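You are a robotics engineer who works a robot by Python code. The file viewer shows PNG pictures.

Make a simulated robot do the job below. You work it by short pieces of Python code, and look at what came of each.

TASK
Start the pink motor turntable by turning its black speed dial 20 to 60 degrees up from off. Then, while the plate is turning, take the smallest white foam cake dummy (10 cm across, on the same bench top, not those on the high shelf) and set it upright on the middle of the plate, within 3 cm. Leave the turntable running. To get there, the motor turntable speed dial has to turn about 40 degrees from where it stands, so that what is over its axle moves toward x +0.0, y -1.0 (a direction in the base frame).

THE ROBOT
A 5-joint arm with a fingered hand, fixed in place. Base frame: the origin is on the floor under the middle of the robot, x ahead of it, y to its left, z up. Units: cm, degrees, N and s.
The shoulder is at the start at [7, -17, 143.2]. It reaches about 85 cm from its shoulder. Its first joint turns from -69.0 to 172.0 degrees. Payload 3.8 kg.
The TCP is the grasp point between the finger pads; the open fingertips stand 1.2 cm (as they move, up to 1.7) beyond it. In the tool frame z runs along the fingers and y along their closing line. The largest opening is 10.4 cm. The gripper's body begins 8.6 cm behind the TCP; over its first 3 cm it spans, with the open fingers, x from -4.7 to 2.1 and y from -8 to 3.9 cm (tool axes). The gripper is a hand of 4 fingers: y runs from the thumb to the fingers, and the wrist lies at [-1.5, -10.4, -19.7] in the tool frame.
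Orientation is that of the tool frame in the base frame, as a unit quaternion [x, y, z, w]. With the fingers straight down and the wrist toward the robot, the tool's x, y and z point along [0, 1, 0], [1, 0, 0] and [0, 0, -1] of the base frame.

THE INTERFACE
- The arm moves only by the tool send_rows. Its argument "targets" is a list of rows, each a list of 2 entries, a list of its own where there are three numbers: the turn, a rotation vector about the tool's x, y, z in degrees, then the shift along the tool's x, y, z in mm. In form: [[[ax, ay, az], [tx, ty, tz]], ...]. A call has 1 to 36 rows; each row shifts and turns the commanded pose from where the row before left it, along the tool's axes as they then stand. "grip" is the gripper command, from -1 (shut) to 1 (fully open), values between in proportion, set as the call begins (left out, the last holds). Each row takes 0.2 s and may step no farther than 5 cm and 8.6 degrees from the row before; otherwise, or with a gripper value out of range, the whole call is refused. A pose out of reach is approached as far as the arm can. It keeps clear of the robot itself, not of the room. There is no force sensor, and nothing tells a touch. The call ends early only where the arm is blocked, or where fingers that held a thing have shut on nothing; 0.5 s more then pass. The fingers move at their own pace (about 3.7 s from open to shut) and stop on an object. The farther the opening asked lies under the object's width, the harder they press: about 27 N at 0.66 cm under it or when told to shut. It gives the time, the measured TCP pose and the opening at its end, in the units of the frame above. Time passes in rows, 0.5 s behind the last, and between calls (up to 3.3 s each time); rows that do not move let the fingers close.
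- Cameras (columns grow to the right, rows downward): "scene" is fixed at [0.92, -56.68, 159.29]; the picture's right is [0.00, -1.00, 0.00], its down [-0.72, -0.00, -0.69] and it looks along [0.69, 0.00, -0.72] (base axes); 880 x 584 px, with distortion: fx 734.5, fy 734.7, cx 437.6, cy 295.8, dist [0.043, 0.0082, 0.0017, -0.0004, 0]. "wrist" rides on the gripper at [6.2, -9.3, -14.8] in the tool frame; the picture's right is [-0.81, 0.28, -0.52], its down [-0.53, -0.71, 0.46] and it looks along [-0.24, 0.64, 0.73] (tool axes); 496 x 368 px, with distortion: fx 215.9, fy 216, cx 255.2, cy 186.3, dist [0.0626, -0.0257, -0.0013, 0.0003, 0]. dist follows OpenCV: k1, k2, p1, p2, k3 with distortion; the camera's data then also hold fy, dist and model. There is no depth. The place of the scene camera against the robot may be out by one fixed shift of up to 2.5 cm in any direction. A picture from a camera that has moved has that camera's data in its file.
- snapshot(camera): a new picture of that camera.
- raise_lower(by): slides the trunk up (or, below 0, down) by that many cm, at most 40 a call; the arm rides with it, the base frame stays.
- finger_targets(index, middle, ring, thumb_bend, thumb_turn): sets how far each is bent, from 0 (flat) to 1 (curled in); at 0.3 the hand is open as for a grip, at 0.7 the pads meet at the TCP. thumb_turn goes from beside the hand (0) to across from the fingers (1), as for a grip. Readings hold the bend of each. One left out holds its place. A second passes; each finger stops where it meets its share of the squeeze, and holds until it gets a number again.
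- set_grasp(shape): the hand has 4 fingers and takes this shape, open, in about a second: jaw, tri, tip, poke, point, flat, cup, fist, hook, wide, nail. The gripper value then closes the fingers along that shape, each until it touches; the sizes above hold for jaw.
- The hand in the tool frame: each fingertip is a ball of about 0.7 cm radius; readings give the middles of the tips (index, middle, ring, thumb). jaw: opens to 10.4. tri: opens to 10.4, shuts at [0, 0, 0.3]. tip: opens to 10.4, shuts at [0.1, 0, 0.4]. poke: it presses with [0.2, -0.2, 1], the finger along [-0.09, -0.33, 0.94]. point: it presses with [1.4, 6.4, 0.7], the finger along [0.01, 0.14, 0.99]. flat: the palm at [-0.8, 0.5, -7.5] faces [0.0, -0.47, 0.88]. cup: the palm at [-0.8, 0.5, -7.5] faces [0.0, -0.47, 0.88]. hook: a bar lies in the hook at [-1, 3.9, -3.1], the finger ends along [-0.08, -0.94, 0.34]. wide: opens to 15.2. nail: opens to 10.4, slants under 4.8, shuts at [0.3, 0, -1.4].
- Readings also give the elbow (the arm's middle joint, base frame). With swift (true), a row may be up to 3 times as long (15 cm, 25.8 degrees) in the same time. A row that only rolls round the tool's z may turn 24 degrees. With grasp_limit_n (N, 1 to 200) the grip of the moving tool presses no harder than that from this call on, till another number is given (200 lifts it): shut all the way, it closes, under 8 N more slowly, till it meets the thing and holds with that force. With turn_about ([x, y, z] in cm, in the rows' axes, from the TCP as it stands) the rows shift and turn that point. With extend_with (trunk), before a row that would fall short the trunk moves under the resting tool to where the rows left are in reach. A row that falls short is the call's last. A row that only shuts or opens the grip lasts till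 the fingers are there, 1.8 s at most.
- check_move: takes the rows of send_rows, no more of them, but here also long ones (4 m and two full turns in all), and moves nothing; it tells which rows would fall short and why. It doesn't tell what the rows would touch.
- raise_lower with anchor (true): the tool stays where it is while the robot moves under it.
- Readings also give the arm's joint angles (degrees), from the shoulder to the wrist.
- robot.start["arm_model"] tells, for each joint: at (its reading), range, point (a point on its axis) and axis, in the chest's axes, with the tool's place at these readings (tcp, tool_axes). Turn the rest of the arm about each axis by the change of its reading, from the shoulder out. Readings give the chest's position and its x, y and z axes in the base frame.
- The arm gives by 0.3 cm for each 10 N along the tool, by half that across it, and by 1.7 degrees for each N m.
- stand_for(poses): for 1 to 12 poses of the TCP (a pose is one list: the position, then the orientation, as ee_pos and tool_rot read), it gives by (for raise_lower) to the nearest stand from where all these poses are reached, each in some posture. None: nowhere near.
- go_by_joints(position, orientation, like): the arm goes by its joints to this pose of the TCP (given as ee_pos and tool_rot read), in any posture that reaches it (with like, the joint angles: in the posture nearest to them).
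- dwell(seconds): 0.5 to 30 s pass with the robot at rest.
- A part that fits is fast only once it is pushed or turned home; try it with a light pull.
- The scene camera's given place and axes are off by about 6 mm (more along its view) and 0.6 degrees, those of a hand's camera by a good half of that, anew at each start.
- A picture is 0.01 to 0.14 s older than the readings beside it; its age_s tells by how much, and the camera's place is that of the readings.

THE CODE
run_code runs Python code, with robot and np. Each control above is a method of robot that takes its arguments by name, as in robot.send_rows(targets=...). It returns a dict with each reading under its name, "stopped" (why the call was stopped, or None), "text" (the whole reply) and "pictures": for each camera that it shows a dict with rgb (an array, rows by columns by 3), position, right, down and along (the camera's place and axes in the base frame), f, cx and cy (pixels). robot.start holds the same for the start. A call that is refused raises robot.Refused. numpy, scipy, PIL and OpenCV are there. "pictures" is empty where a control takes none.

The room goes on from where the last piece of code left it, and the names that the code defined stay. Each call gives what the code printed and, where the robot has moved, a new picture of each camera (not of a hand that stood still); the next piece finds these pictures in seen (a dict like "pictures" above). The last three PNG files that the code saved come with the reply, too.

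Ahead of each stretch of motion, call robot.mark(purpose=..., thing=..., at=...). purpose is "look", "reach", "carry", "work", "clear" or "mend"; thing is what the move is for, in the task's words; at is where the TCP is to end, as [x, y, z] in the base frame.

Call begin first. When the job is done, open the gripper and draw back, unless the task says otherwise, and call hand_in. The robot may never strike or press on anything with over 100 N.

Request:
begin()

```text
The code runs in /workdir/runs/start0.
time_s: 0.0
ee_pos: [58.38, -40.04, 115.26]
tool_rot: [0.707, 0.707, 0.0, 0.001]
finger_gap: 10.39
shape: jaw
bend: [0.3, 0.3, 0.3, 0.3, 0.97]
fingertips: [[0.63, 5.76, 0.36], [-1.15, 5.88, 0.33], [-2.79, 5.94, 0.11], [-0.03, -5.92, 0.21]]
joint angles: [-52.9, 138.5, 0.0, 89.5, 0.0, 0.6, 138.4]
elbow: [28.79, -39.63, 156.23]
trunk travel left (down, up): [-88.4, 5.6]
chest position: [-0.03, -0.03, 143.22]
chest axes: [[1.0, 0.0, -0.0001], [0.0, 1.0, 0.0002], [0.0001, -0.0002, 1.0]]
at 0 s; pictures: scene, wrist
```

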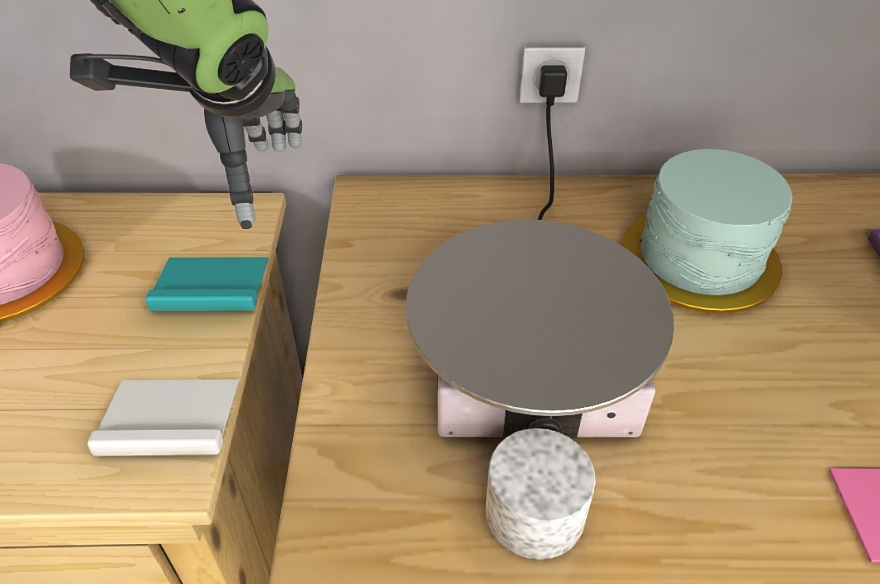

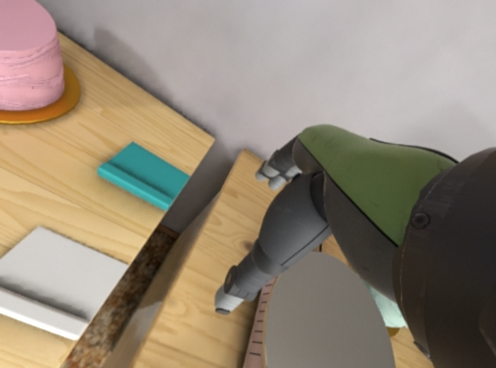

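```python
import json
from PIL import Image
s=robot.start
for k,v in s.items():
    if k not in('pictures',): print(k,':',v)
for c,p in s['pictures'].items():
    print(c,{k:v for k,v in p.items() if k!='rgb'})
im=Image.fromarray(s['pictures']['scene']['rgb'])
im.save('scene0.png')
im.crop((400,330,700,584)).resize((1200,1016),Image.LANCZOS).save('crop0.png')
Image.fromarray(s['pictures']['wrist']['rgb']).resize((1240,920),Image.LANCZOS).save('w0.png')
```

```text
stopped : None
text : time_s: 0.0
ee_pos: [58.38, -40.04, 115.26]
tool_rot: [0.707, 0.707, 0.0, 0.001]
finger_gap: 10.39
shape: jaw
bend: [0.3, 0.3, 0.3, 0.3, 0.97]
fingertips: [[0.63, 5.76, 0.36], [-1.15, 5.88, 0.33], [-2.79, 5.94, 0.11], [-0.03, -5.92, 0.21]]
joint angles: [-52.9, 138.5, 0.0, 89.5, 0.0, 0.6, 138.4]
elbow: [28.79, -39.63, 156.23]
trunk travel left (down, up): [-88.4, 5.6]
chest position: [-0.03, -0.03, 143.22]
chest axes: [[1.0, 0.0, -0.0001], [0.0, 1.0, 0.0002], [0.0001, -0.0002, 1.0]]
time_s : 0.0
ee_pos : [58.38, -40.04, 115.26]
tool_rot : [0.707, 0.707, 0.0, 0.001]
finger_gap : 10.39
shape : jaw
bend : [0.3, 0.3, 0.3, 0.3, 0.97]
fingertips : [[0.63, 5.76, 0.36], [-1.15, 5.88, 0.33], [-2.79, 5.94, 0.11], [-0.03, -5.92, 0.21]]
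joint angles : [-52.9, 138.5, 0.0, 89.5, 0.0, 0.6, 138.4]
elbow : [28.79, -39.63, 156.23]
trunk travel left (down, up) : [-88.4, 5.6]
chest position : [-0.03, -0.03, 143.22]
chest axes : [[1.0, 0.0, -0.0001], [0.0, 1.0, 0.0002], [0.0001, -0.0002, 1.0]]
arm_model : {'at': [-52.87, 138.47, 0.0, 89.5, 0.0, 0.59, 138.41], 'range': [[-66.0, 170.0], [-23.0, 147.0], [0.0, 0.0], [2.0, 144.0], [0.0, 0.0], [-115.0, 115.0], [-172.0, 172.0]], 'point': [[6.99, -10.01, 0.01], [6.99, -16.92, 0.01], [13.07, -23.68, 4.61], [29.04, -39.43, 12.99], [36.32, -41.45, 7.16], [48.06, -41.57, -8.13], [51.37, -41.56, -12.52]], 'axis': [[0.0, -1.0, 0.0002], [-0.6036, 0.0002, 0.7973], [0.0, 0.0, 0.0], [0.5286, 0.7487, 0.4001], [0.0, 0.0, 0.0], [0.5286, 0.7487, 0.4001], [0.6028, 0.0008, -0.7979]], 'slides': [False, False, False, False, False, False, False], 'tcp': [58.52, -40.06, -27.84], 'tool_axes': [[-0.0014, 1.0, -0.0001], [1.0, 0.0014, 0.0012], [0.0012, -0.0001, -1.0]]}
scene {'position': array([  0.92, -56.68, 159.29]), 'right': array([ 2.e-04, -1.e+00,  0.e+00]), 'down': array([-7.204e-01, -1.000e-04, -6.936e-01]), 'along': array([ 6.936e-01,  1.000e-04, -7.204e-01]), 'f': 734.5, 'cx': 437.6, 'cy': 295.8, 'fy': 734.7, 'dist': array([ 0.043 ,  0.0082,  0.0017, -0.0004,  0.    ]), 'model': 'radial', 'age_s': 0.072}
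wrist {'position': array([ 49.22, -33.84, 129.97]), 'right': array([ 0.2753, -0.8104,  0.5172]), 'down': array([-0.713 , -0.533 , -0.4556]), 'along': array([ 0.6449, -0.2433, -0.7245]), 'f': 215.9, 'cx': 255.2, 'cy': 186.3, 'fy': 216.0, 'dist': array([ 0.0626, -0.0257, -0.0013,  0.0003,  0.    ]), 'model': 'radial', 'age_s': 0.068}
at 0 s; pictures: scene0.png, crop0.png, w0.png
```

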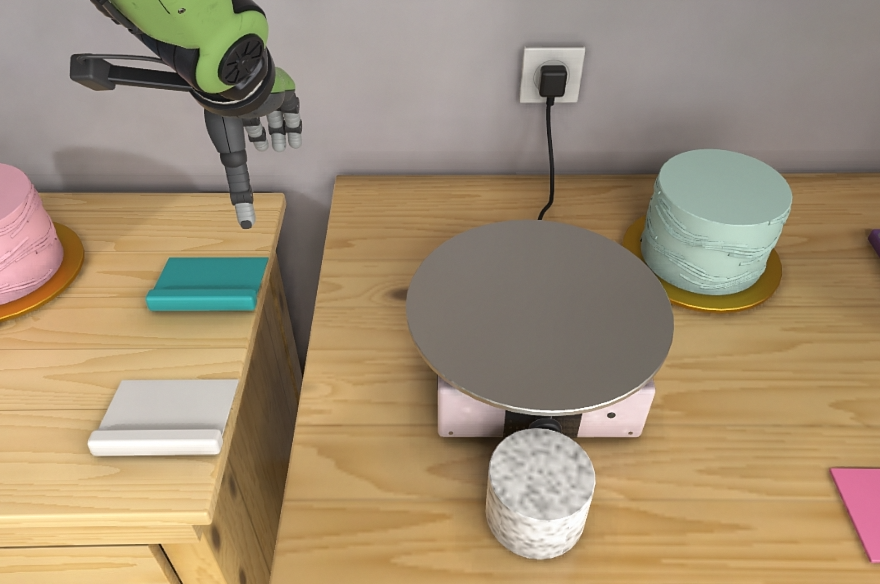

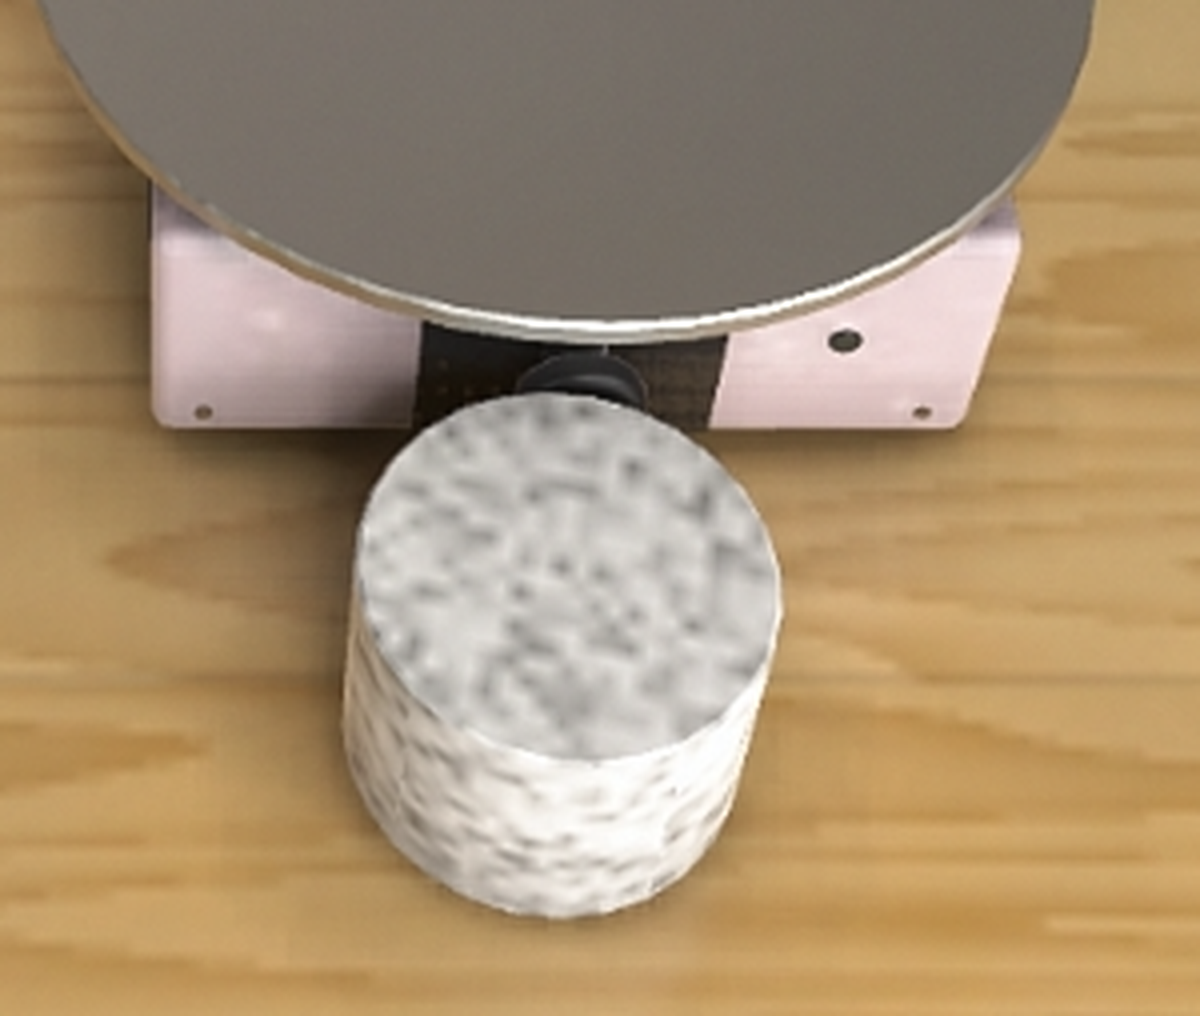

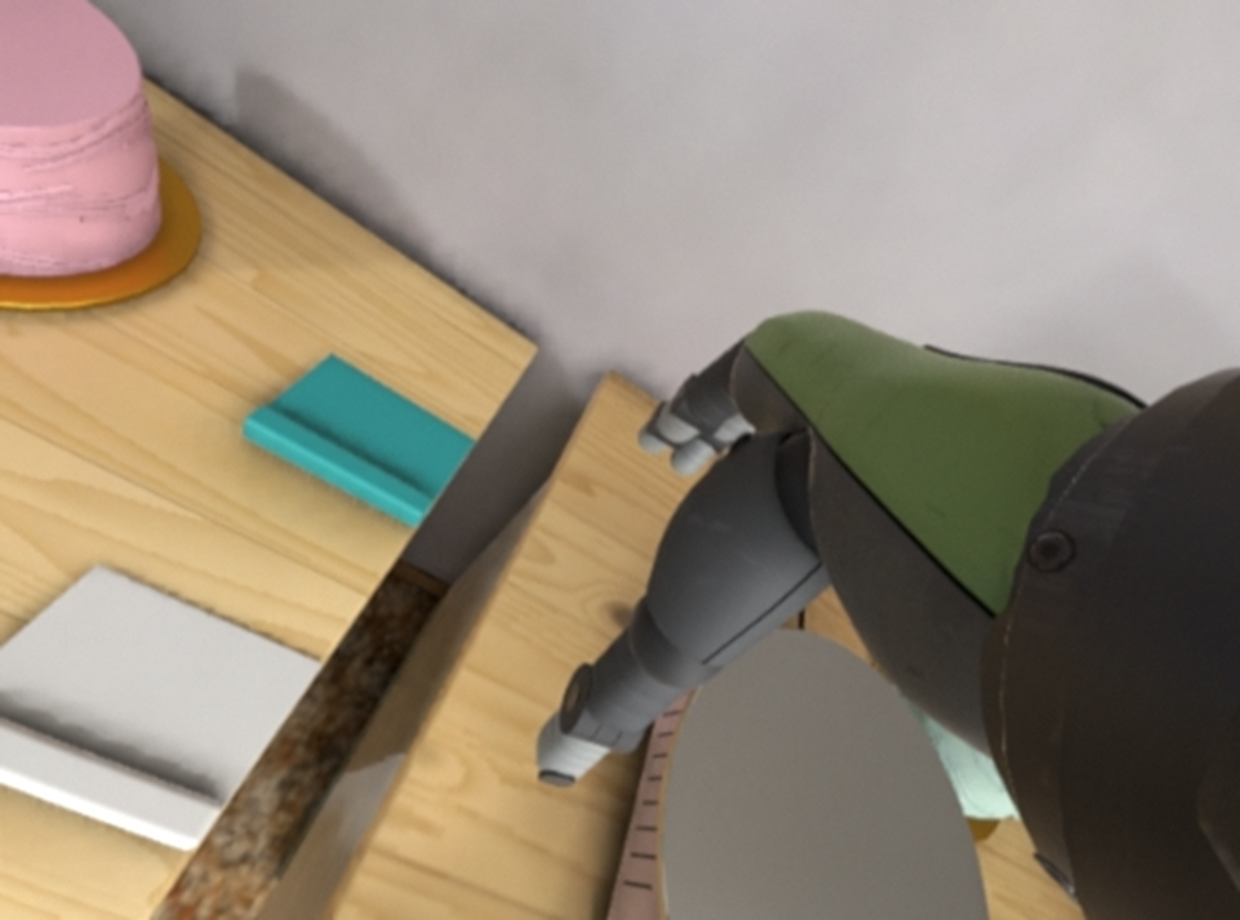

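```python
import cv2
from scipy.spatial.transform import Rotation as R
from scipy.optimize import least_squares
np.set_printoptions(precision=2,suppress=True,linewidth=160)
def K(p): return np.array([[p['f'],0,p['cx']],[0,p.get('fy',p['f']),p['cy']],[0,0,1.]])
def Rc(p):
    M=np.array([p['right'],p['down'],p['along']],float)
    u,_,v=np.linalg.svd(M); return u@v
def ray(p,uv):
    n=cv2.undistortPoints(np.array([[uv]],float),K(p),np.array(p['dist'],float))[0,0]
    d=Rc(p).T@np.array([n[0],n[1],1]); return np.array(p['position'],float),d/np.linalg.norm(d)
def proj(p,X):
    X=np.atleast_2d(np.array(X,float)); Xc=(X-p['position'])@Rc(p).T
    return cv2.projectPoints(Xc,np.zeros(3),np.zeros(3),K(p),np.array(p['dist'],float))[0][:,0]
def onplane(p,uv,val,ax=2):
    o,d=ray(p,uv); return o+d*(val-o[ax])/d[ax]
def tri(obs):
    A=np.zeros((3,3));b=np.zeros(3);rs=[ray(p,uv) for p,uv in obs]
    for o,d in rs:
        M=np.eye(3)-np.outer(d,d);A+=M;b+=M@o
    X=np.linalg.solve(A,b); return X,[np.linalg.norm(np.cross(X-o,d)) for o,d in rs]
S0=s['pictures']['scene'];W0=s['pictures']['wrist']
print('bench corner',tri([(S0,(336,176)),(W0,(611/2.5,371/2.5))]))
print('left corner',tri([(S0,(285,194)),(W0,(538/2.5,347/2.5))]))
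print('teal corner',tri([(S0,(169,257.5)),(W0,(331/2.5,354/2.5))]))
print('white corner',tri([(S0,(121,380)),(W0,(99/2.5,566/2.5))]))
def crop(p,box,sc,name,gain=1,gamma=1):
    a=p['rgb'][box[1]:box[3],box[0]:box[2]].astype(float)/255
    a=np.clip(gain*a**gamma,0,1)
    Image.fromarray((a*255).astype(np.uint8)).resize((int((box[2]-box[0])*sc),int((box[3]-box[1])*sc)),Image.BICUBIC).save(name)
crop(S0,(495,395,595,455),12,'c1.png',1,0.5)
Rt=R.from_quat(s['tool_rot']).as_matrix()
tips=np.array(s['ee_pos'])+np.array(s['fingertips'])@Rt.T
print(proj(S0,tips),proj(W0,tips)*2.5)
crop(S0,(50,0,330,250),4,'c2.png')
```

```text
bench corner (array([ 95.87, -40.56,  88.37]), [np.float64(0.17008957456048687), np.float64(0.1700895745605088)])
left corner (array([ 94.98, -32.3 ,  85.61]), [np.float64(0.3351561102486543), np.float64(0.33515611024867353)])
teal corner (array([ 79.17, -18.33,  86.25]), [np.float64(0.5092787221345341), np.float64(0.50927872213455)])
white corner (array([ 57.56, -18.01,  85.46]), [np.float64(0.7545011434318807), np.float64(0.7545011434318789)])
[[269.81 152.38]
 [287.3  151.49]
 [303.06 149.39]
 [256.75 225.71]] [[658.51 445.86]
 [694.1  466.76]
 [728.33 484.17]
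 [570.41 762.55]]
at 0 s; pictures: c1.png, c2.png
```

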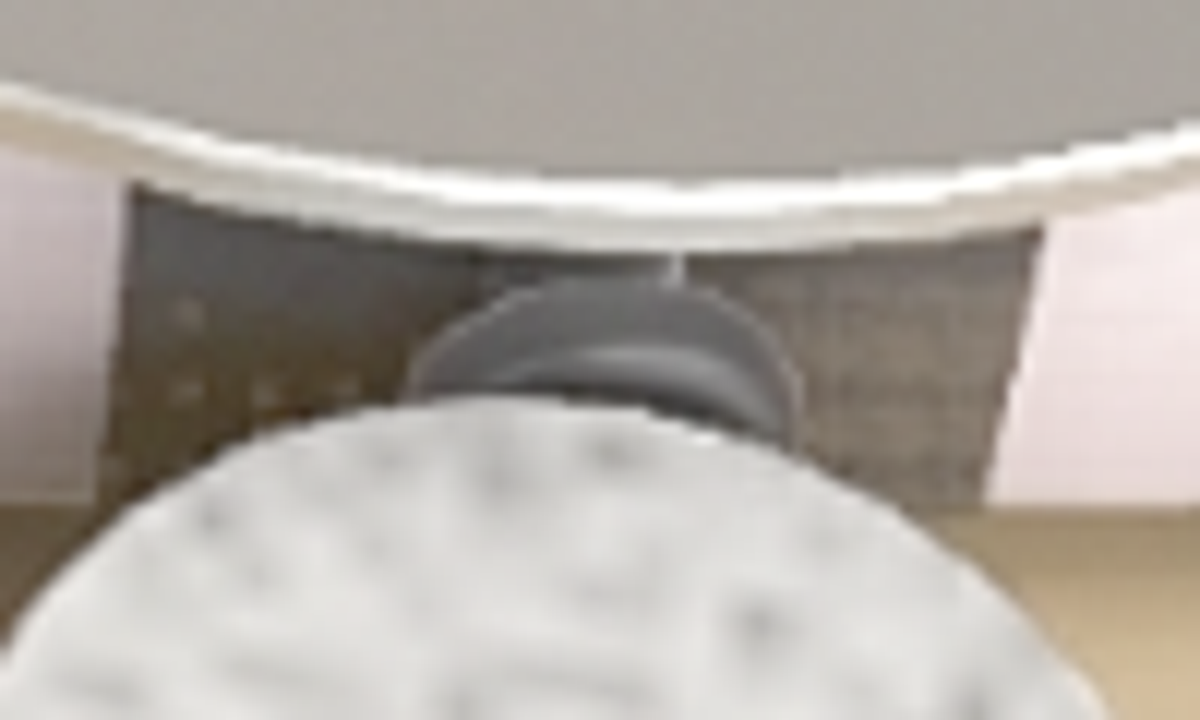

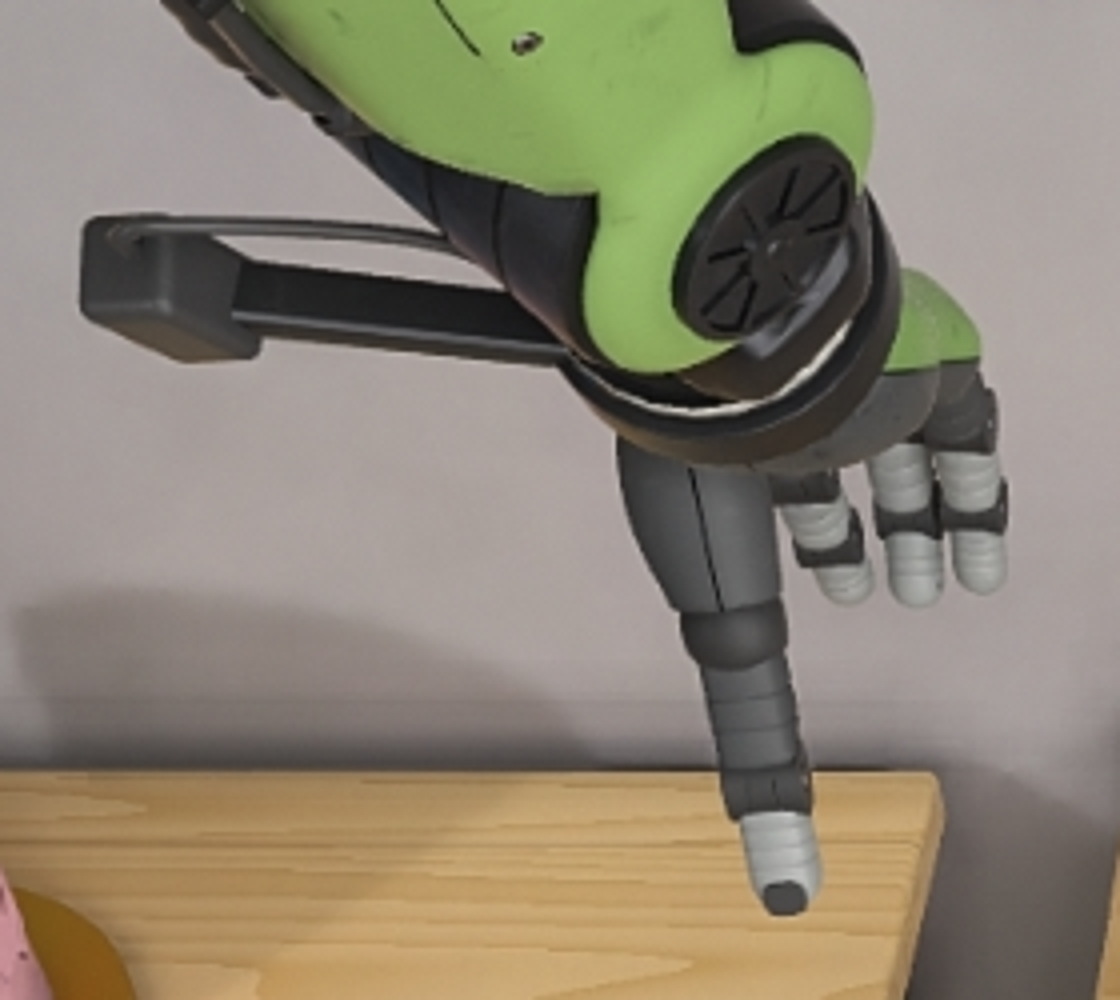

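```python
from scipy.ndimage import map_coordinates, gaussian_filter
def radial_edges(p,c,a,b,angs,w=6,sig=0.7):
    img=gaussian_filter(p['rgb'].astype(float),(sig,sig,0))
    out=[]
    for t in np.radians(angs):
        q=np.array([c[0]+a*np.cos(t),c[1]+b*np.sin(t)]);n=np.array([np.cos(t)/a,np.sin(t)/b]);n/=np.linalg.norm(n)
        ss=np.arange(-w,w,0.1);P=q+ss[:,None]*n
        v=np.stack([map_coordinates(img[...,k],[P[:,1],P[:,0]],order=3) for k in range(3)],1)
        g=np.linalg.norm(np.gradient(v,axis=0),axis=1);out.append(P[g.argmax()])
    return np.array(out)
pl=radial_edges(S0,(540,315),133,95,np.arange(170,371,8),5)
vis=cv2.resize(S0['rgb'][200:584,380:720].copy(),None,fx=3,fy=3,interpolation=cv2.INTER_CUBIC)
for q in pl: cv2.circle(vis,(int((q[0]-380+.5)*3),int((q[1]-200+.5)*3)),2,(255,0,0),-1)
Image.fromarray(vis).save('c1.png')
crop(W0,(220,230,420,368),6,'c2.png')
crop(S0,(475,420,605,570),8,'c3.png')
```

```text
at 0 s; pictures: c1.png, c2.png, c3.png
```

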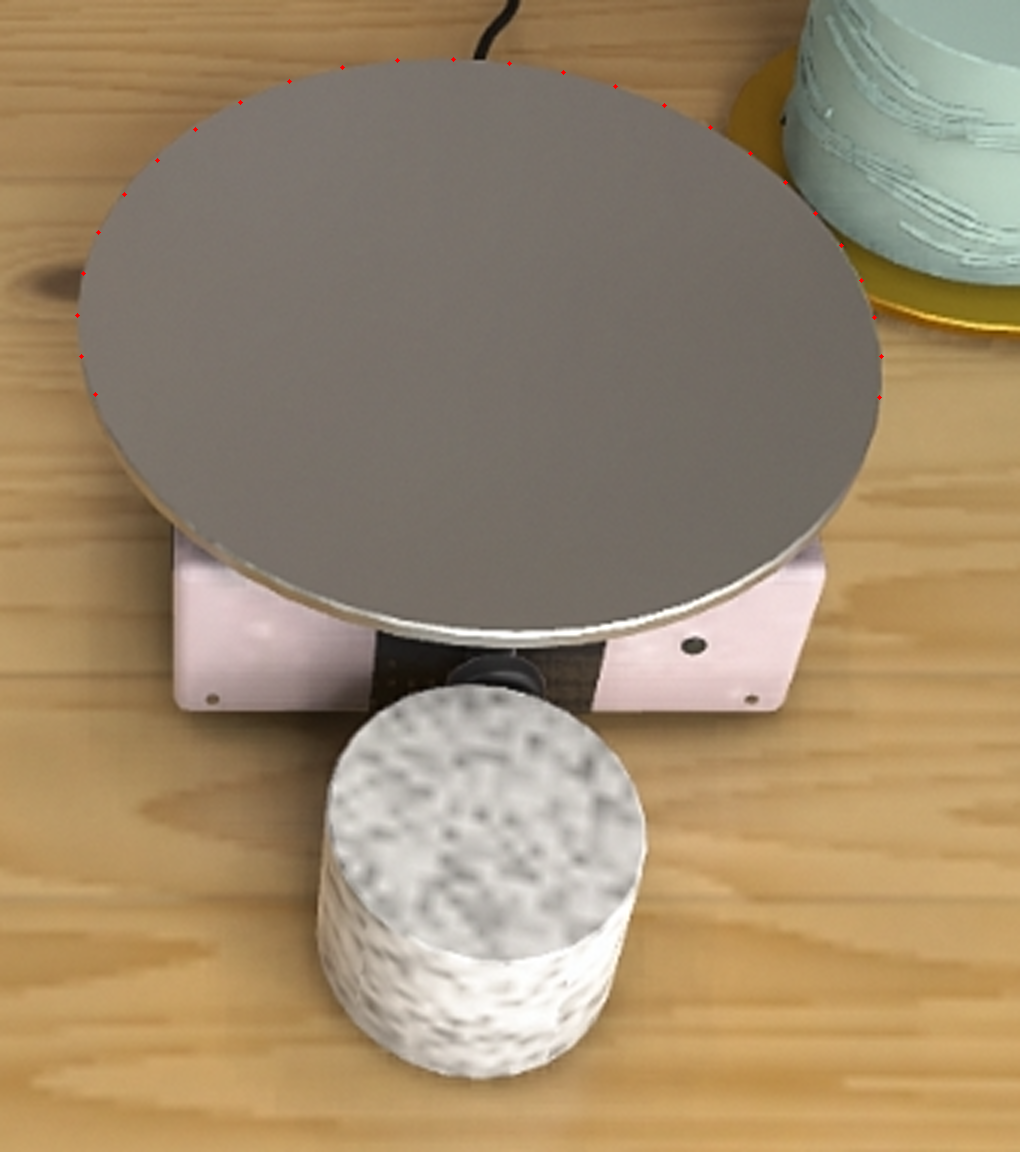

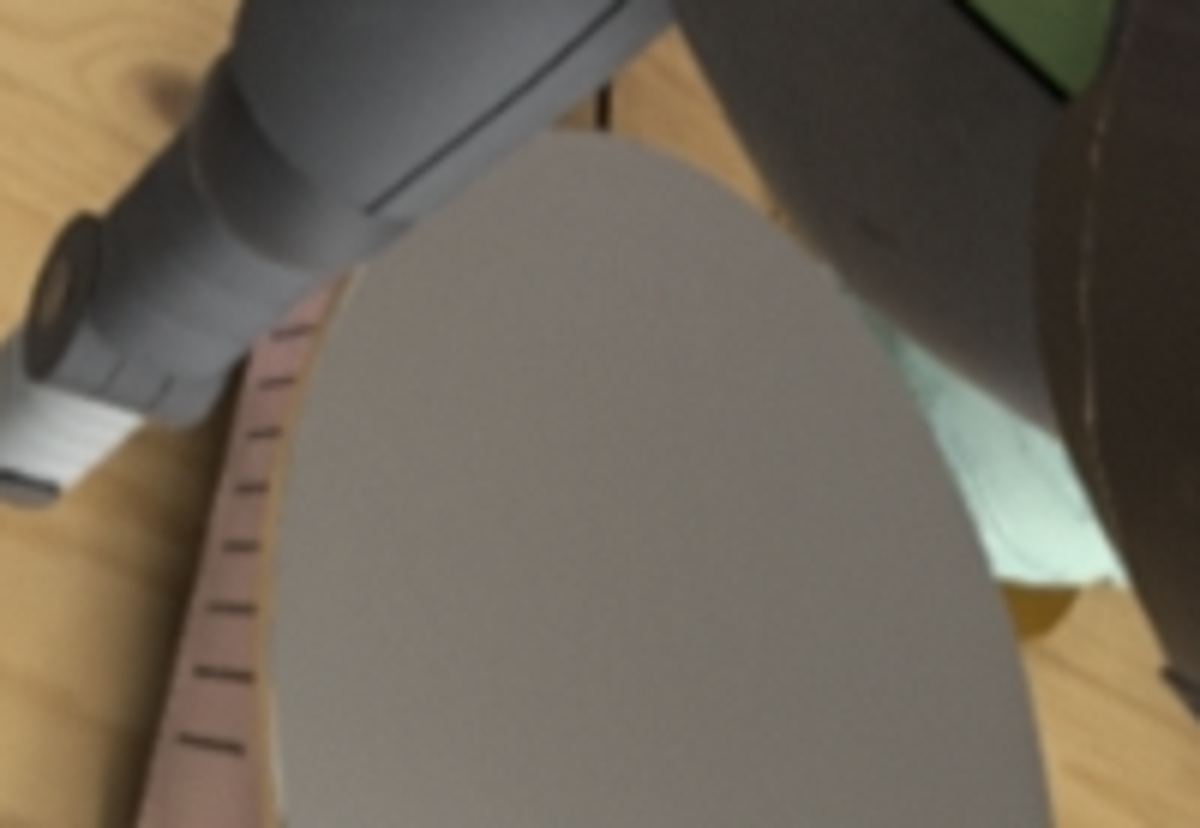

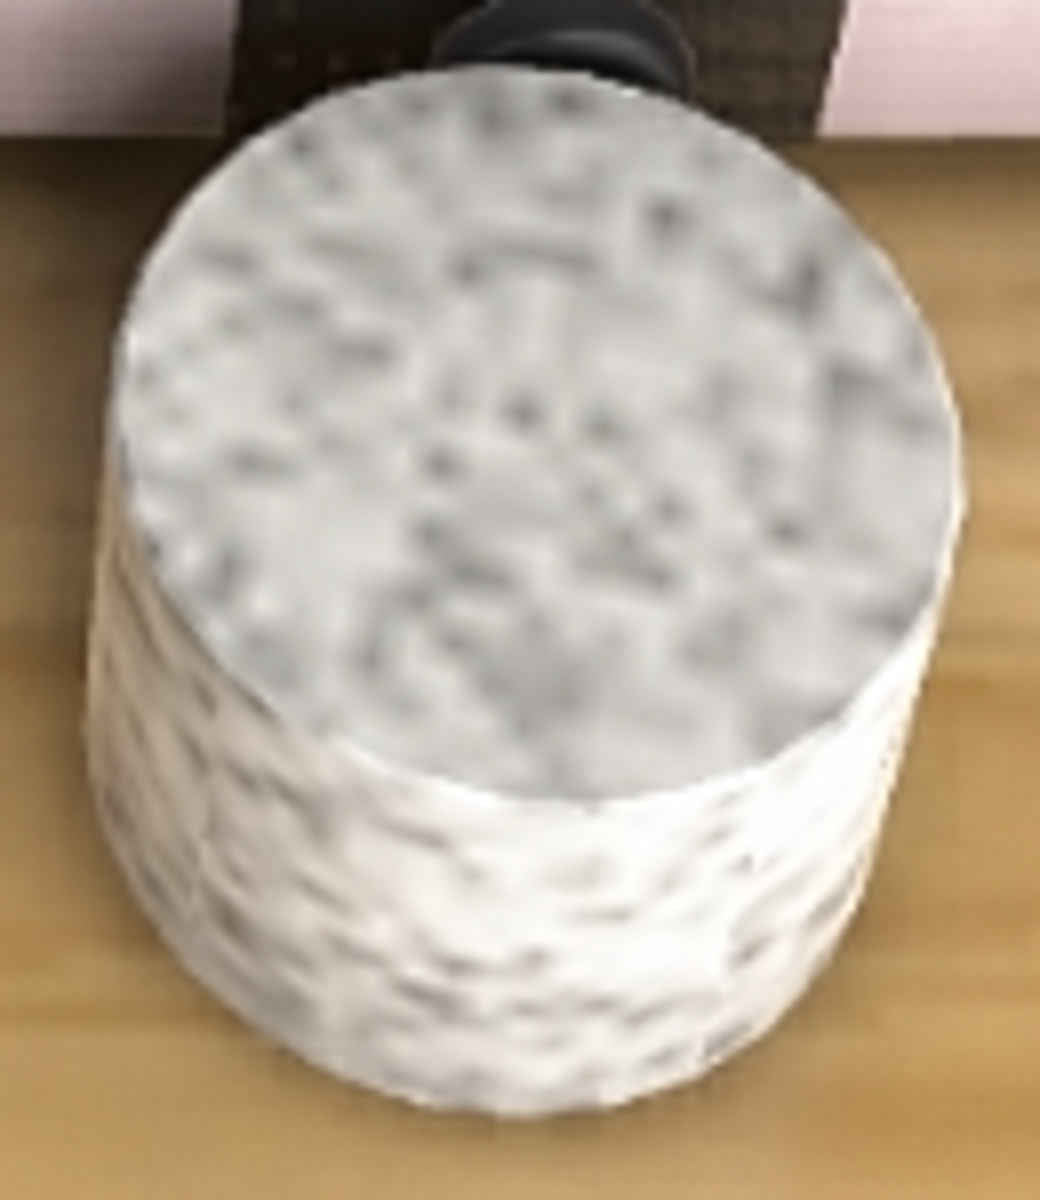

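```python
def uc(pts,o,sc): return np.array([[o[0]+(x+.5)/sc-.5,o[1]+(y+.5)/sc-.5] for x,y in pts])
plS=np.vstack([pl,uc([(510,630),(420,624),(620,620),(740,578)],(380,200),3)])
plW=uc([(600,131),(700,166),(780,228),(900,370),(960,490),(1020,650),(1050,800),(283,800),(272,620),(285,480),(320,350),(362,265)],(220,230),6)
dT=uc([(480,66),(300,108),(180,205),(115,380),(160,575),(300,725),(450,785),(580,800),(740,772),(880,670),(962,470),(900,285),(780,160),(640,90)],(475,420),8)
dB=uc([(100,815),(160,935),(280,1045),(400,1098),(520,1115),(660,1090),(780,1005),(850,905)],(475,420),8)
tipsS=uc([(843,577),(915,578),(980,567),(784,880)],(50,0),4)
pairs=[((336,176),(611/2.5-.3,371/2.5-.3)),((285,194),(538/2.5-.3,347/2.5-.3)),((169,257.5),(331/2.5-.3,354/2.5-.3)),((121,380),(99/2.5-.3,566/2.5-.3))]
def adj(p,dt,dr):
    q=dict(p);M=R.from_rotvec(np.radians(dr)).as_matrix()
    q['position']=np.array(p['position'])+dt
    for k in('right','down','along'): q[k]=M@np.array(p[k])
    return q
def circ_res(p,pts,c,r):
    out=[]
    for uv in pts:
        X=onplane(p,uv,c[2]); out.append((np.linalg.norm(X[:2]-c[:2])-r)*p['f']/np.linalg.norm(X-p['position']))
    return np.array(out)
def res(x):
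    S=adj(S0,x[0:3],x[3:6]);W=adj(W0,x[6:9],x[9:12])
    r=[x[0:3]/1.3,x[3:6]/.4,x[6:9]/.25,x[9:12]/.25]
    r.append((proj(S,tips)-tipsS).ravel()/2)
    for a,b in pairs:
        X,_=tri([(S,a),(W,b)]); r.append((proj(S,X)[0]-a)/1); r.append((proj(W,X)[0]-b)/.7)
    r.append(circ_res(S,plS,x[12:15],x[15])); r.append(circ_res(W,plW,x[12:15],x[15])/.7)
    r.append(circ_res(S,dT,x[16:19],x[20])); r.append(circ_res(S,dB,np.r_[x[16:18],x[19]],x[20]))
    r.append([(x[20]-5.03)/.06])
    r.append([(tri([(S,pairs[0][0]),(W,pairs[0][1])])[0][2]-x[19])/1.5])
    return np.concatenate(r)
x0=np.r_[np.zeros(12),60,-68,98,15,38,-67,95,86,5]
f=least_squares(res,x0);x=f.x;sd=np.sqrt(np.diag(np.linalg.inv(f.jac.T@f.jac)))
print(x,sd,f.cost,sep='\n')
S=adj(S0,x[0:3],x[3:6]);W=adj(W0,x[6:9],x[9:12])
for a,b in pairs: print(tri([(S,a),(W,b)]))
zb=x[19]
for uv in [(440,437),(640,437),(546,437),(271,584),(336,176),(830,467),(872,560)]: print(uv,onplane(S,uv,zb),onplane(S,uv,zb+.8))
```

```text
[  0.11  -0.83  -2.39   0.27  -0.86   0.05  -0.01   0.02   0.02   0.25   0.08  -0.05  58.83 -68.44  97.51  14.78  39.19 -67.17  94.32  86.55   5.04]
[0.62 0.37 0.47 0.2  0.17 0.25 0.22 0.18 0.2  0.16 0.19 0.21 0.33 0.35 0.43 0.19 0.65 0.28 0.74 0.85 0.06]
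13.365417659940448
(array([ 98.34, -40.69,  86.3 ]), [np.float64(0.015307388563780056), np.float64(0.015307388563776518)])
(array([ 97.97, -32.05,  83.04]), [np.float64(0.03591196736144149), np.float64(0.03591196736145099)])
(array([ 80.27, -18.15,  85.05]), [np.float64(0.07199213672660623), np.float64(0.071992136726613)])
(array([ 57.78, -18.33,  85.22]), [np.float64(0.057567620144119015), np.float64(0.05756762014412233)])
(440, 437) [ 48.34 -57.41  86.55] [ 47.8  -57.41  87.35]
(640, 437) [ 48.36 -79.94  86.55] [ 47.82 -79.69  87.35]
(546, 437) [ 48.33 -69.38  86.55] [ 47.8  -69.25  87.35]
(271, 584) [ 31.74 -41.08  86.55] [ 31.39 -41.27  87.35]
(336, 176) [ 98.03 -40.75  86.55] [ 96.93 -40.94  87.35]
(830, 467) [ 44.7  -99.52  86.55] [ 44.2  -99.04  87.35]
(872, 560) [ 34.43 -99.57  86.55] [ 34.05 -99.09  87.35]
at 0 s; pictures: none, as the robot has not moved
```

```python
am=s['arm_model'];q0=np.array(am['at']);PT=np.array(am['point']);AX=np.array(am['axis']);RG=np.array(am['range'])
J=[0,1,3,5,6]
T0=np.array(am['tool_axes']).T
def fk(q5,h,full=False):
    q=q0.copy();q[J]=q5
    M=np.eye(3);t=np.zeros(3);pts=[]
    for j in J:
        pts.append(M@PT[j]+t)
        Rj=R.from_rotvec(AX[j]/np.linalg.norm(AX[j])*np.radians(q[j]-q0[j])).as_matrix()
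        t=t+M@(PT[j]-Rj@PT[j]);M=M@Rj
    c=np.array([-.03,-.03,h])
    if full: return M@np.array(am['tcp'])+t+c,M@T0,np.array(pts)+c
    return M@np.array(am['tcp'])+t+c,M@T0
print(fk(q0[J],143.22,True))
lo=np.r_[RG[J,0]+2,56];hi=np.r_[RG[J,1]-2,148.5]
rng=np.random.default_rng(0)
def ik6(p,M,init=None,n=12):
    sols=[]
    def r(v):
        a,B=fk(v[:5],v[5]);return np.r_[a-p,np.degrees(R.from_matrix(B@M.T).as_rotvec())*.5]
    inits=[np.clip(init,lo+1e-3,hi-1e-3)] if init is not None else [lo+(hi-lo)*rng.random(6) for _ in range(n)]
    for v in inits:
        f=least_squares(r,v,bounds=(lo,hi),max_nfev=60)
        if not any(np.abs(f.x-u).max()<2 for u,_ in sols): sols.append((f.x,np.sqrt(2*f.cost)))
    return sorted(sols,key=lambda t:t[1])
Rdown=np.array([[0,1,0],[1,0,0],[0,0,-1.]]).T
Rz=lambda a:R.from_euler('z',a,degrees=True).as_matrix()
Rx=lambda a:R.from_euler('x',a,degrees=True).as_matrix()
Ry=lambda a:R.from_euler('y',a,degrees=True).as_matrix()
import time;t=time.time()
for P in ([39.2,-67.2,91],[58.8,-68.4,102]):
  for yaw in range(-90,61,15):
    so=ik6(np.array(P),Rz(yaw)@Rdown,n=6)
    print(P,yaw,[(v,round(e,2)) for v,e in so if e<max(.3,so[0][1]+.01)])
print(time.time()-t)
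for xx in (45,45.5,46,46.5,47,47.5,48):
    print(xx,[onplane(S,uv,xx,0) for uv in[(529,428),(561.5,429),(546,417.5),(551,416.5)]])
for xx in (47,47.5,48):
    print(xx,[onplane(S,uv,xx,0) for uv in[(450.3,432.7),(630,432.7),(610.8,414.8),(502.5,436.5),(576.7,436.5),(654.5,388)]])
```

```text
(array([ 58.49, -40.09, 115.38]), array([[-0.,  1.,  0.],
       [ 1.,  0., -0.],
       [-0.,  0., -1.]]), array([[  6.96, -10.04, 143.23],
       [  6.96, -16.95, 143.23],
       [ 29.01, -39.46, 156.21],
       [ 48.03, -41.6 , 135.09],
       [ 51.34, -41.59, 130.7 ]]))
[39.2, -67.2, 91] -90 [(array([ 27.45,  40.33,  20.88, -42.47,  72.64, 147.56]), np.float64(0.0))]
[39.2, -67.2, 91] -75 [(array([ 34.57,  39.82,   4.  , -23.34,  56.54, 148.5 ]), np.float64(1.05))]
[39.2, -67.2, 91] -60 [(array([  89.46,   58.89,   60.64, -113.  ,    1.05,   84.66]), np.float64(1.5))]
[39.2, -67.2, 91] -45 [(array([ 100.62,   56.96,   53.46, -113.  ,  -14.51,   81.75]), np.float64(0.81))]
[39.2, -67.2, 91] -30 [(array([-60.78, 102.19,  67.86,   4.23, 127.56, 130.34]), np.float64(0.0)), (array([ 110.7 ,   55.55,   44.37, -113.  ,  -28.87,   80.11]), np.float64(0.11))]
[39.2, -67.2, 91] -15 [(array([ 119.79,   55.31,   31.94, -111.02,  -42.73,   80.45]), np.float64(0.0))]
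[39.2, -67.2, 91] 0 [(array([-53.  ,  99.59,  55.45,  34.57,  99.6 , 125.1 ]), np.float64(0.0))]
[39.2, -67.2, 91] 15 [(array([ 130.98,   59.89,    4.  , -103.81,  -71.64,   88.7 ]), np.float64(0.36))]
[39.2, -67.2, 91] 30 [(array([-50.94, 108.11,  31.25,  77.23,  84.28, 110.74]), np.float64(0.0)), (array([-48.86, 113.81,  15.61,  93.62,  90.3 , 100.04]), np.float64(0.0))]
[39.2, -67.2, 91] 45 [(array([-51.45, 111.81,  23.34,  91.77,  75.14, 105.68]), np.float64(1.72))]
[39.2, -67.2, 91] 60 [(array([-54.95, 113.36,  22.45,  97.71,  62.41, 106.25]), np.float64(3.46))]
[58.8, -68.4, 102] -90 [(array([ 54.45,  44.76,  39.99, -75.85,  55.48, 130.11]), np.float64(5.17))]
[58.8, -68.4, 102] -75 [(array([ 59.8 ,  44.21,  33.62, -68.95,  40.15, 128.9 ]), np.float64(2.46))]
[58.8, -68.4, 102] -60 [(array([ 72.1 ,  44.26,  20.1 , -61.65,  21.1 , 125.78]), np.float64(0.28))]
[58.8, -68.4, 102] -45 [(array([ 91.02,  46.06,   5.31, -58.85,  -1.27, 118.27]), np.float64(0.16))]
[58.8, -68.4, 102] -30 [(array([103.76,  46.76,   4.  , -66.15, -18.66, 109.37]), np.float64(1.88))]
[58.8, -68.4, 102] -15 [(array([-62.66, 129.19,  23.47,  51.03, 141.96, 113.89]), np.float64(2.7))]
[58.8, -68.4, 102] 0 [(array([-55.6 , 127.62,  28.2 ,  54.55, 127.29, 111.92]), np.float64(4.94))]
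[58.8, -68.4, 102] 15 [(array([-51.21, 126.34,  31.5 ,  58.89, 113.52, 111.29]), np.float64(7.32))]
[58.8, -68.4, 102] 30 [(array([-49.18, 125.54,  33.37,  64.05, 100.14, 111.53]), np.float64(9.66))]
[58.8, -68.4, 102] 45 [(array([-49.37, 125.44,  33.75,  69.97,  86.82, 112.34]), np.float64(11.82))]
[58.8, -68.4, 102] 60 [(array([ 116.54,   45.61,    4.  , -103.38, -102.58,  102.58]), np.float64(17.02))]
2.93739652633667
45 [array([ 45.  , -66.63,  93.13]), array([ 45.  , -70.  ,  92.96]), array([ 45.  , -68.2 ,  94.98]), array([ 45.  , -68.69,  95.15])]
45.5 [array([ 45.5 , -66.73,  92.41]), array([ 45.5 , -70.15,  92.23]), array([ 45.5 , -68.32,  94.27]), array([ 45.5 , -68.82,  94.45])]
46 [array([ 46.  , -66.84,  91.68]), array([ 46.  , -70.29,  91.51]), array([ 46.  , -68.45,  93.57]), array([ 46.  , -68.95,  93.75])]
46.5 [array([ 46.5 , -66.94,  90.96]), array([ 46.5 , -70.43,  90.78]), array([ 46.5 , -68.57,  92.87]), array([ 46.5 , -69.07,  93.05])]
47 [array([ 47.  , -67.04,  90.23]), array([ 47.  , -70.57,  90.05]), array([ 47.  , -68.69,  92.16]), array([ 47.  , -69.2 ,  92.34])]
47.5 [array([ 47.5 , -67.15,  89.51]), array([ 47.5 , -70.71,  89.32]), array([ 47.5 , -68.81,  91.46]), array([ 47.5 , -69.33,  91.64])]
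48 [array([ 48.  , -67.25,  88.78]), array([ 48.  , -70.86,  88.6 ]), array([ 48.  , -68.93,  90.75]), array([ 48.  , -69.46,  90.94])]
47 [array([ 47.  , -58.54,  89.36]), array([ 47.  , -78.07,  89.38]), array([ 47.  , -75.47,  92.66]), array([ 47.  , -64.27,  88.62]), array([ 47.  , -72.39,  88.63]), array([ 47.  , -79.12,  97.26])]
47.5 [array([ 47.5 , -58.55,  88.62]), array([ 47.5 , -78.29,  88.65]), array([ 47.5 , -75.66,  91.96]), array([ 47.5 , -64.35,  87.88]), array([ 47.5 , -72.55,  87.89]), array([ 47.5 , -79.36,  96.61])]
48 [array([ 48.  , -58.56,  87.89]), array([ 48.  , -78.51,  87.91]), array([ 48.  , -75.86,  91.26]), array([ 48.  , -64.42,  87.14]), array([ 48.  , -72.72,  87.15]), array([ 48.  , -79.59,  95.97])]
at 0 s; pictures: none, as the robot has not moved
```

```python
def solve5(rf,h,init=None,n=14):
    sols=[]
    inits=[np.clip(init,lo[:5]+1e-3,hi[:5]-1e-3)] if init is not None else [lo[:5]+(hi-lo)[:5]*rng.random(5) for _ in range(n)]
    for v in inits:
        f=least_squares(lambda q:rf(*fk(q,h)),v,bounds=(lo[:5],hi[:5]),max_nfev=60)
        if not any(np.abs(f.x-u).max()<2 for u,_ in sols): sols.append((f.x,np.sqrt(2*f.cost)))
    return sorted(sols,key=lambda t:t[1])
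D=np.array([46.7,-68.5,91.3])
for h in (90,100,110,120,130,143):
  for th in (-20,0,20,40,60):
    yd=Rx(th)@[0,-1,0]
    for q,e in solve5(lambda p,M:np.r_[p-D,30*(M[:,1]-yd)],h):
        if e>.3: continue
        p,M,pts=fk(q,h,True);z=Rx(-th)@M[:,2]
        print(h,th,q,'pitch %.1f'%np.degrees(np.arctan2(-z[2],z[0])),'elb',pts[2],'wr',pts[3])
```

```text
90 -20 [  57.15   61.07   82.9  -101.6    50.57] pitch 74.7 elb [ 22.37 -46.66  83.6 ] wr [ 40.05 -52.31 105.23]
90 0 [  76.32   56.52   63.45 -107.27   43.68] pitch 73.8 elb [ 25.86 -45.27  88.47] wr [ 39.76 -58.05 109.81]
90 20 [  95.6    55.53   38.64 -106.33   44.45] pitch 67.6 elb [ 25.8  -44.94  94.84] wr [ 37.81 -64.72 111.47]
90 40 [-29.43 108.65  97.03 -84.57 -76.19] pitch -64.7 elb [ 14.88 -49.12  98.01] wr [ 39.62 -48.63  83.87]
90 40 [116.81  58.44  10.63 -97.3   54.23] pitch 53.3 elb [ 21.49 -45.88 100.68] wr [ 33.72 -70.08 109.44]
90 60 [  17.11   74.42  100.81  -84.22 -123.87] pitch -64.1 elb [ 12.48 -49.65  82.17] wr [ 39.43 -47.35  91.14]
90 60 [ -47.07  116.5     8.66   89.46 -109.89] pitch 38.1 elb [ 20.07 -47.33  98.16] wr [ 30.27 -72.81 105.85]
100 -20 [  41.74   60.95   83.44 -100.26   58.28] pitch 83.3 elb [ 20.15 -46.63  89.69] wr [ 42.91 -52.05 105.96]
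100 0 [  62.59   55.82   62.48 -105.8    44.7 ] pitch 86.6 elb [ 25.26 -45.03  93.87] wr [ 44.05 -58.05 110.89]
100 20 [  84.35   54.9    34.14 -102.99   39.95] pitch 81.7 elb [ 26.68 -44.72 101.05] wr [ 42.39 -65.28 113.01]
100 40 [-51.45 114.24  93.32 -84.88 -58.35] pitch -59.2 elb [ 19.7  -47.91 106.38] wr [ 37.88 -49.12  84.46]
100 60 [  -7.28   81.81  100.95  -74.62 -102.67] pitch -58.0 elb [  9.29 -50.55  94.84] wr [ 37.5  -48.12  91.59]
100 60 [ -49.63  111.71   21.92   78.62 -117.85] pitch 42.9 elb [ 18.44 -48.49 105.89] wr [ 31.23 -73.96 106.5 ]
110 -20 [ 28.46  59.04  81.96 -94.2   68.14] pitch 86.2 elb [ 17.89 -46.06  96.07] wr [ 43.89 -51.99 106.12]
110 0 [  51.41   53.44   58.83 -100.3    48.22] pitch 94.6 elb [ 24.62 -44.22  99.72] wr [ 46.8  -58.05 111.07]
110 20 [ 75.87  52.97  26.   -94.51  38.69] pitch 91.0 elb [ 27.51 -44.05 107.9 ] wr [ 45.53 -65.43 113.42]
110 60 [-50.26 107.52  95.66 -65.59 -58.17] pitch -49.3 elb [ 16.71 -49.33 114.27] wr [ 34.97 -49.49  92.39]
120 -20 [-21.57  77.96  88.54 -51.19 140.6 ] pitch 51.0 elb [  7.11 -50.15 112.34] wr [ 33.11 -53.78 101.24]
120 -20 [ 15.44  56.71  79.52 -81.17  82.18] pitch 81.5 elb [ 14.78 -45.33 102.84] wr [ 42.3  -52.09 105.85]
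120 0 [ 43.31  49.97  52.2  -90.4   53.63] pitch 97.4 elb [ 24.1  -42.95 106.16] wr [ 47.77 -58.05 111.04]
120 20 [ 73.82  50.99   9.19 -77.06  40.38] pitch 92.2 elb [ 28.32 -43.33 116.91] wr [ 45.96 -65.44 113.44]
120 40 [ -55.57  104.11   53.82   29.61 -137.53] pitch 42.9 elb [ 15.46 -49.88 122.25] wr [ 31.25 -68.44 107.47]
120 60 [ -38.19   88.04   63.73   18.44 -123.85] pitch 13.8 elb [  8.57 -50.88 117.27] wr [ 27.19 -66.09 101.96]
130 0 [-11.8   60.91  68.66 -22.16 142.52] pitch 36.6 elb [  6.49 -46.62 113.25] wr [ 29.97 -58.06 101.85]
130 0 [ 38.37  46.02  41.63 -74.88  60.38] pitch 95.0 elb [ 23.92 -41.38 113.37] wr [ 46.92 -58.05 111.07]
130 20 [-11.14  58.99  60.21  -4.19 165.76] pitch 18.4 elb [  6.49 -46.05 112.28] wr [ 27.51 -60.34  99.39]
130 60 [ -10.84   56.32   61.23   -2.65 -147.37] pitch -11.1 elb [  6.33 -45.2  110.96] wr [ 27.63 -58.73  97.71]
143 0 [ 22.88  41.23  10.39  13.69 109.67] pitch 36.4 elb [ 19.62 -39.33 120.64] wr [ 29.94 -58.06 101.8 ]
143 0 [ 15.73  42.35  24.25   2.48 112.28] pitch 40.0 elb [ 16.62 -39.82 119.66] wr [ 30.63 -58.06 102.83]
143 0 [ 43.34  41.1    4.   -27.52  70.8 ] pitch 76.7 elb [ 26.68 -39.27 126.44] wr [ 40.69 -58.   110.15]
at 0 s; pictures: none, as the robot has not moved
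```

```python
Rfwd=np.array([[0,0,1],[0,-1,0],[1,0,0.]]).T   # tool z=+x, y=-Y, x=+Z
def Rdial(th,pitch,yaw=0): return Rx(th)@Rz(yaw)@Ry(pitch)@Rfwd
for pitch in (0,10,20,30,40):
    for th in range(-30,91,10):
        out=[]
        for init in ([-15,65,70,-10,150,128],[-15,65,70,-10,-150,128]):
            v,e=ik6(D,Rdial(th,pitch),np.array(init,float))[0]
            if e<.3:
                p,M,pts=fk(v[:5],v[5],True);print(pitch,th,v,'elb',pts[2],'wr',pts[3])
```

```text
0 30 [ 22.12  41.96   5.53  33.27 155.27 137.2 ] elb [ 19.21 -39.65 114.94] wr [ 26.98 -58.71  95.22]
0 50 [ -19.5    66.51   67.28   -2.21 -149.43  125.56] elb [  5.24 -48.09 111.82] wr [ 26.98 -60.65  98.34]
0 60 [ -28.91   76.86   70.43    1.59 -128.53  122.65] elb [  5.82 -50.01 114.47] wr [ 26.98 -61.99  99.6 ]
0 70 [ -33.66   82.21   68.72    9.31 -114.16  121.57] elb [  6.87 -50.59 116.11] wr [ 26.98 -63.53 100.6 ]
0 80 [ -36.12   85.55   65.5    18.5  -102.48  120.56] elb [  7.8 -50.8 116.7] wr [ 26.98 -65.23 101.32]
0 90 [-37.    87.9   61.49  28.52 -92.09 119.11] elb [  8.58 -50.88 116.35] wr [ 26.98 -67.02 101.74]
10 20 [ 17.39  42.98  13.67  26.89 144.41 138.09] elb [ 17.21 -40.1  115.28] wr [ 27.02 -59.36  96.7 ]
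10 30 [ -4.5   52.43  49.71   5.04 170.   133.  ] elb [  8.29 -43.86 112.14] wr [ 26.94 -60.2   98.08]
10 40 [ -25.29   73.53   69.37   -2.17 -154.77  123.62] elb [  5.53 -49.51 113.66] wr [ 27.02 -61.76  99.51]
10 50 [ -32.35   81.08   68.96    4.55 -137.48  121.85] elb [  6.64 -50.49 115.83] wr [ 27.02 -63.29 100.56]
10 60 [ -36.05   85.34   66.04   13.53 -124.59  120.74] elb [  7.73 -50.79 116.78] wr [ 27.02 -64.98 101.32]
10 70 [ -37.8    88.17   62.1    23.58 -113.69  119.34] elb [  8.63 -50.88 116.68] wr [ 27.02 -66.77 101.78]
10 80 [ -38.1    90.29   57.56   34.29 -103.69  117.3 ] elb [  9.39 -50.9  115.62] wr [ 27.02 -68.62 101.92]
10 90 [-37.13  92.13  52.56  45.43 -93.9  114.42] elb [ 10.08 -50.88 113.65] wr [ 27.02 -70.46 101.74]
20 10 [ 18.34  42.7   13.41  23.1  129.99 139.66] elb [ 17.63 -39.97 116.92] wr [ 27.66 -59.15  98.37]
20 20 [-15.2   62.92  64.74  -7.03 170.   128.31] elb [  5.77 -47.18 112.63] wr [ 27.52 -60.35  99.75]
20 30 [ -31.71   80.71   71.47   -4.39 -159.47  122.61] elb [  6.6  -50.45 116.4 ] wr [ 27.66 -62.13 101.15]
20 40 [ -37.42   86.49   68.58    4.82 -144.58  121.55] elb [  8.05 -50.84 118.11] wr [ 27.66 -63.94 102.11]
20 50 [ -40.29   89.9    64.28   15.51 -133.08  120.38] elb [  9.18 -50.9  118.43] wr [ 27.66 -65.89 102.73]
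20 60 [ -41.38   92.28   59.26   27.07 -123.07  118.53] elb [ 10.07 -50.87 117.6 ] wr [ 27.66 -67.91 103.01]
20 70 [ -41.07   94.25   53.65   39.29 -113.59  115.74] elb [ 10.84 -50.81 115.7 ] wr [ 27.66 -69.96 102.94]
20 80 [ -39.41   96.3    47.37   52.17 -103.85  111.64] elb [ 11.61 -50.7  112.65] wr [ 27.66 -71.96 102.51]
20 90 [-36.04  99.37  39.67  66.41 -92.6  105.17] elb [ 12.61 -50.45 107.91] wr [ 27.66 -73.85 101.74]
30 20 [ -39.24   88.32   73.86   -9.26 -162.71  122.5 ] elb [  8.62 -50.89 119.87] wr [ 28.87 -61.62 102.92]
30 30 [ -43.97   92.62   69.1     2.14 -150.01  122.09] elb [ 10.17 -50.86 121.16] wr [ 28.87 -63.75 103.94]
30 40 [ -46.13   95.17   63.5    14.68 -140.05  120.95] elb [ 11.22 -50.76 120.95] wr [ 28.88 -66.02 104.58]
30 50 [ -46.64   97.05   57.23   28.11 -131.19  118.73] elb [ 12.02 -50.64 119.45] wr [ 28.88 -68.36 104.81]
30 60 [ -45.78   98.87   50.14   42.48 -122.46  115.11] elb [ 12.77 -50.49 116.65] wr [ 28.88 -70.71 104.63]
30 70 [ -43.45  101.38   41.48   58.49 -112.78  109.25] elb [ 13.72 -50.23 112.09] wr [ 28.88 -72.99 104.04]
40 0 [  3.57  47.54  46.22 -10.85 122.32 139.02] elb [ 11.35 -42.   116.34] wr [ 30.63 -58.06 102.83]
40 10 [ -49.24   97.37   76.14  -16.64 -162.6   123.36] elb [ 12.19 -50.62 123.97] wr [ 30.63 -60.23 104.47]
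40 20 [ -52.57   99.82   70.18   -3.47 -152.79  123.61] elb [ 13.36 -50.4  124.79] wr [ 30.63 -62.64 105.71]
40 30 [ -53.73  101.16   63.63   10.74 -145.01  122.66] elb [ 14.01 -50.26 124.17] wr [ 30.63 -65.23 106.51]
40 40 [ -53.54  102.22   56.31   26.   -137.88  120.29] elb [ 14.5  -50.13 122.19] wr [ 30.64 -67.92 106.85]
40 50 [ -52.19  103.56   47.74   42.65 -130.5   116.09] elb [ 15.06 -49.95 118.64] wr [ 30.64 -70.63 106.71]
40 60 [ -49.37  106.35   35.75   62.88 -121.37  108.32] elb [ 16.14 -49.53 112.3 ] wr [ 30.64 -73.27 106.11]
at 0 s; pictures: none, as the robot has not moved
```

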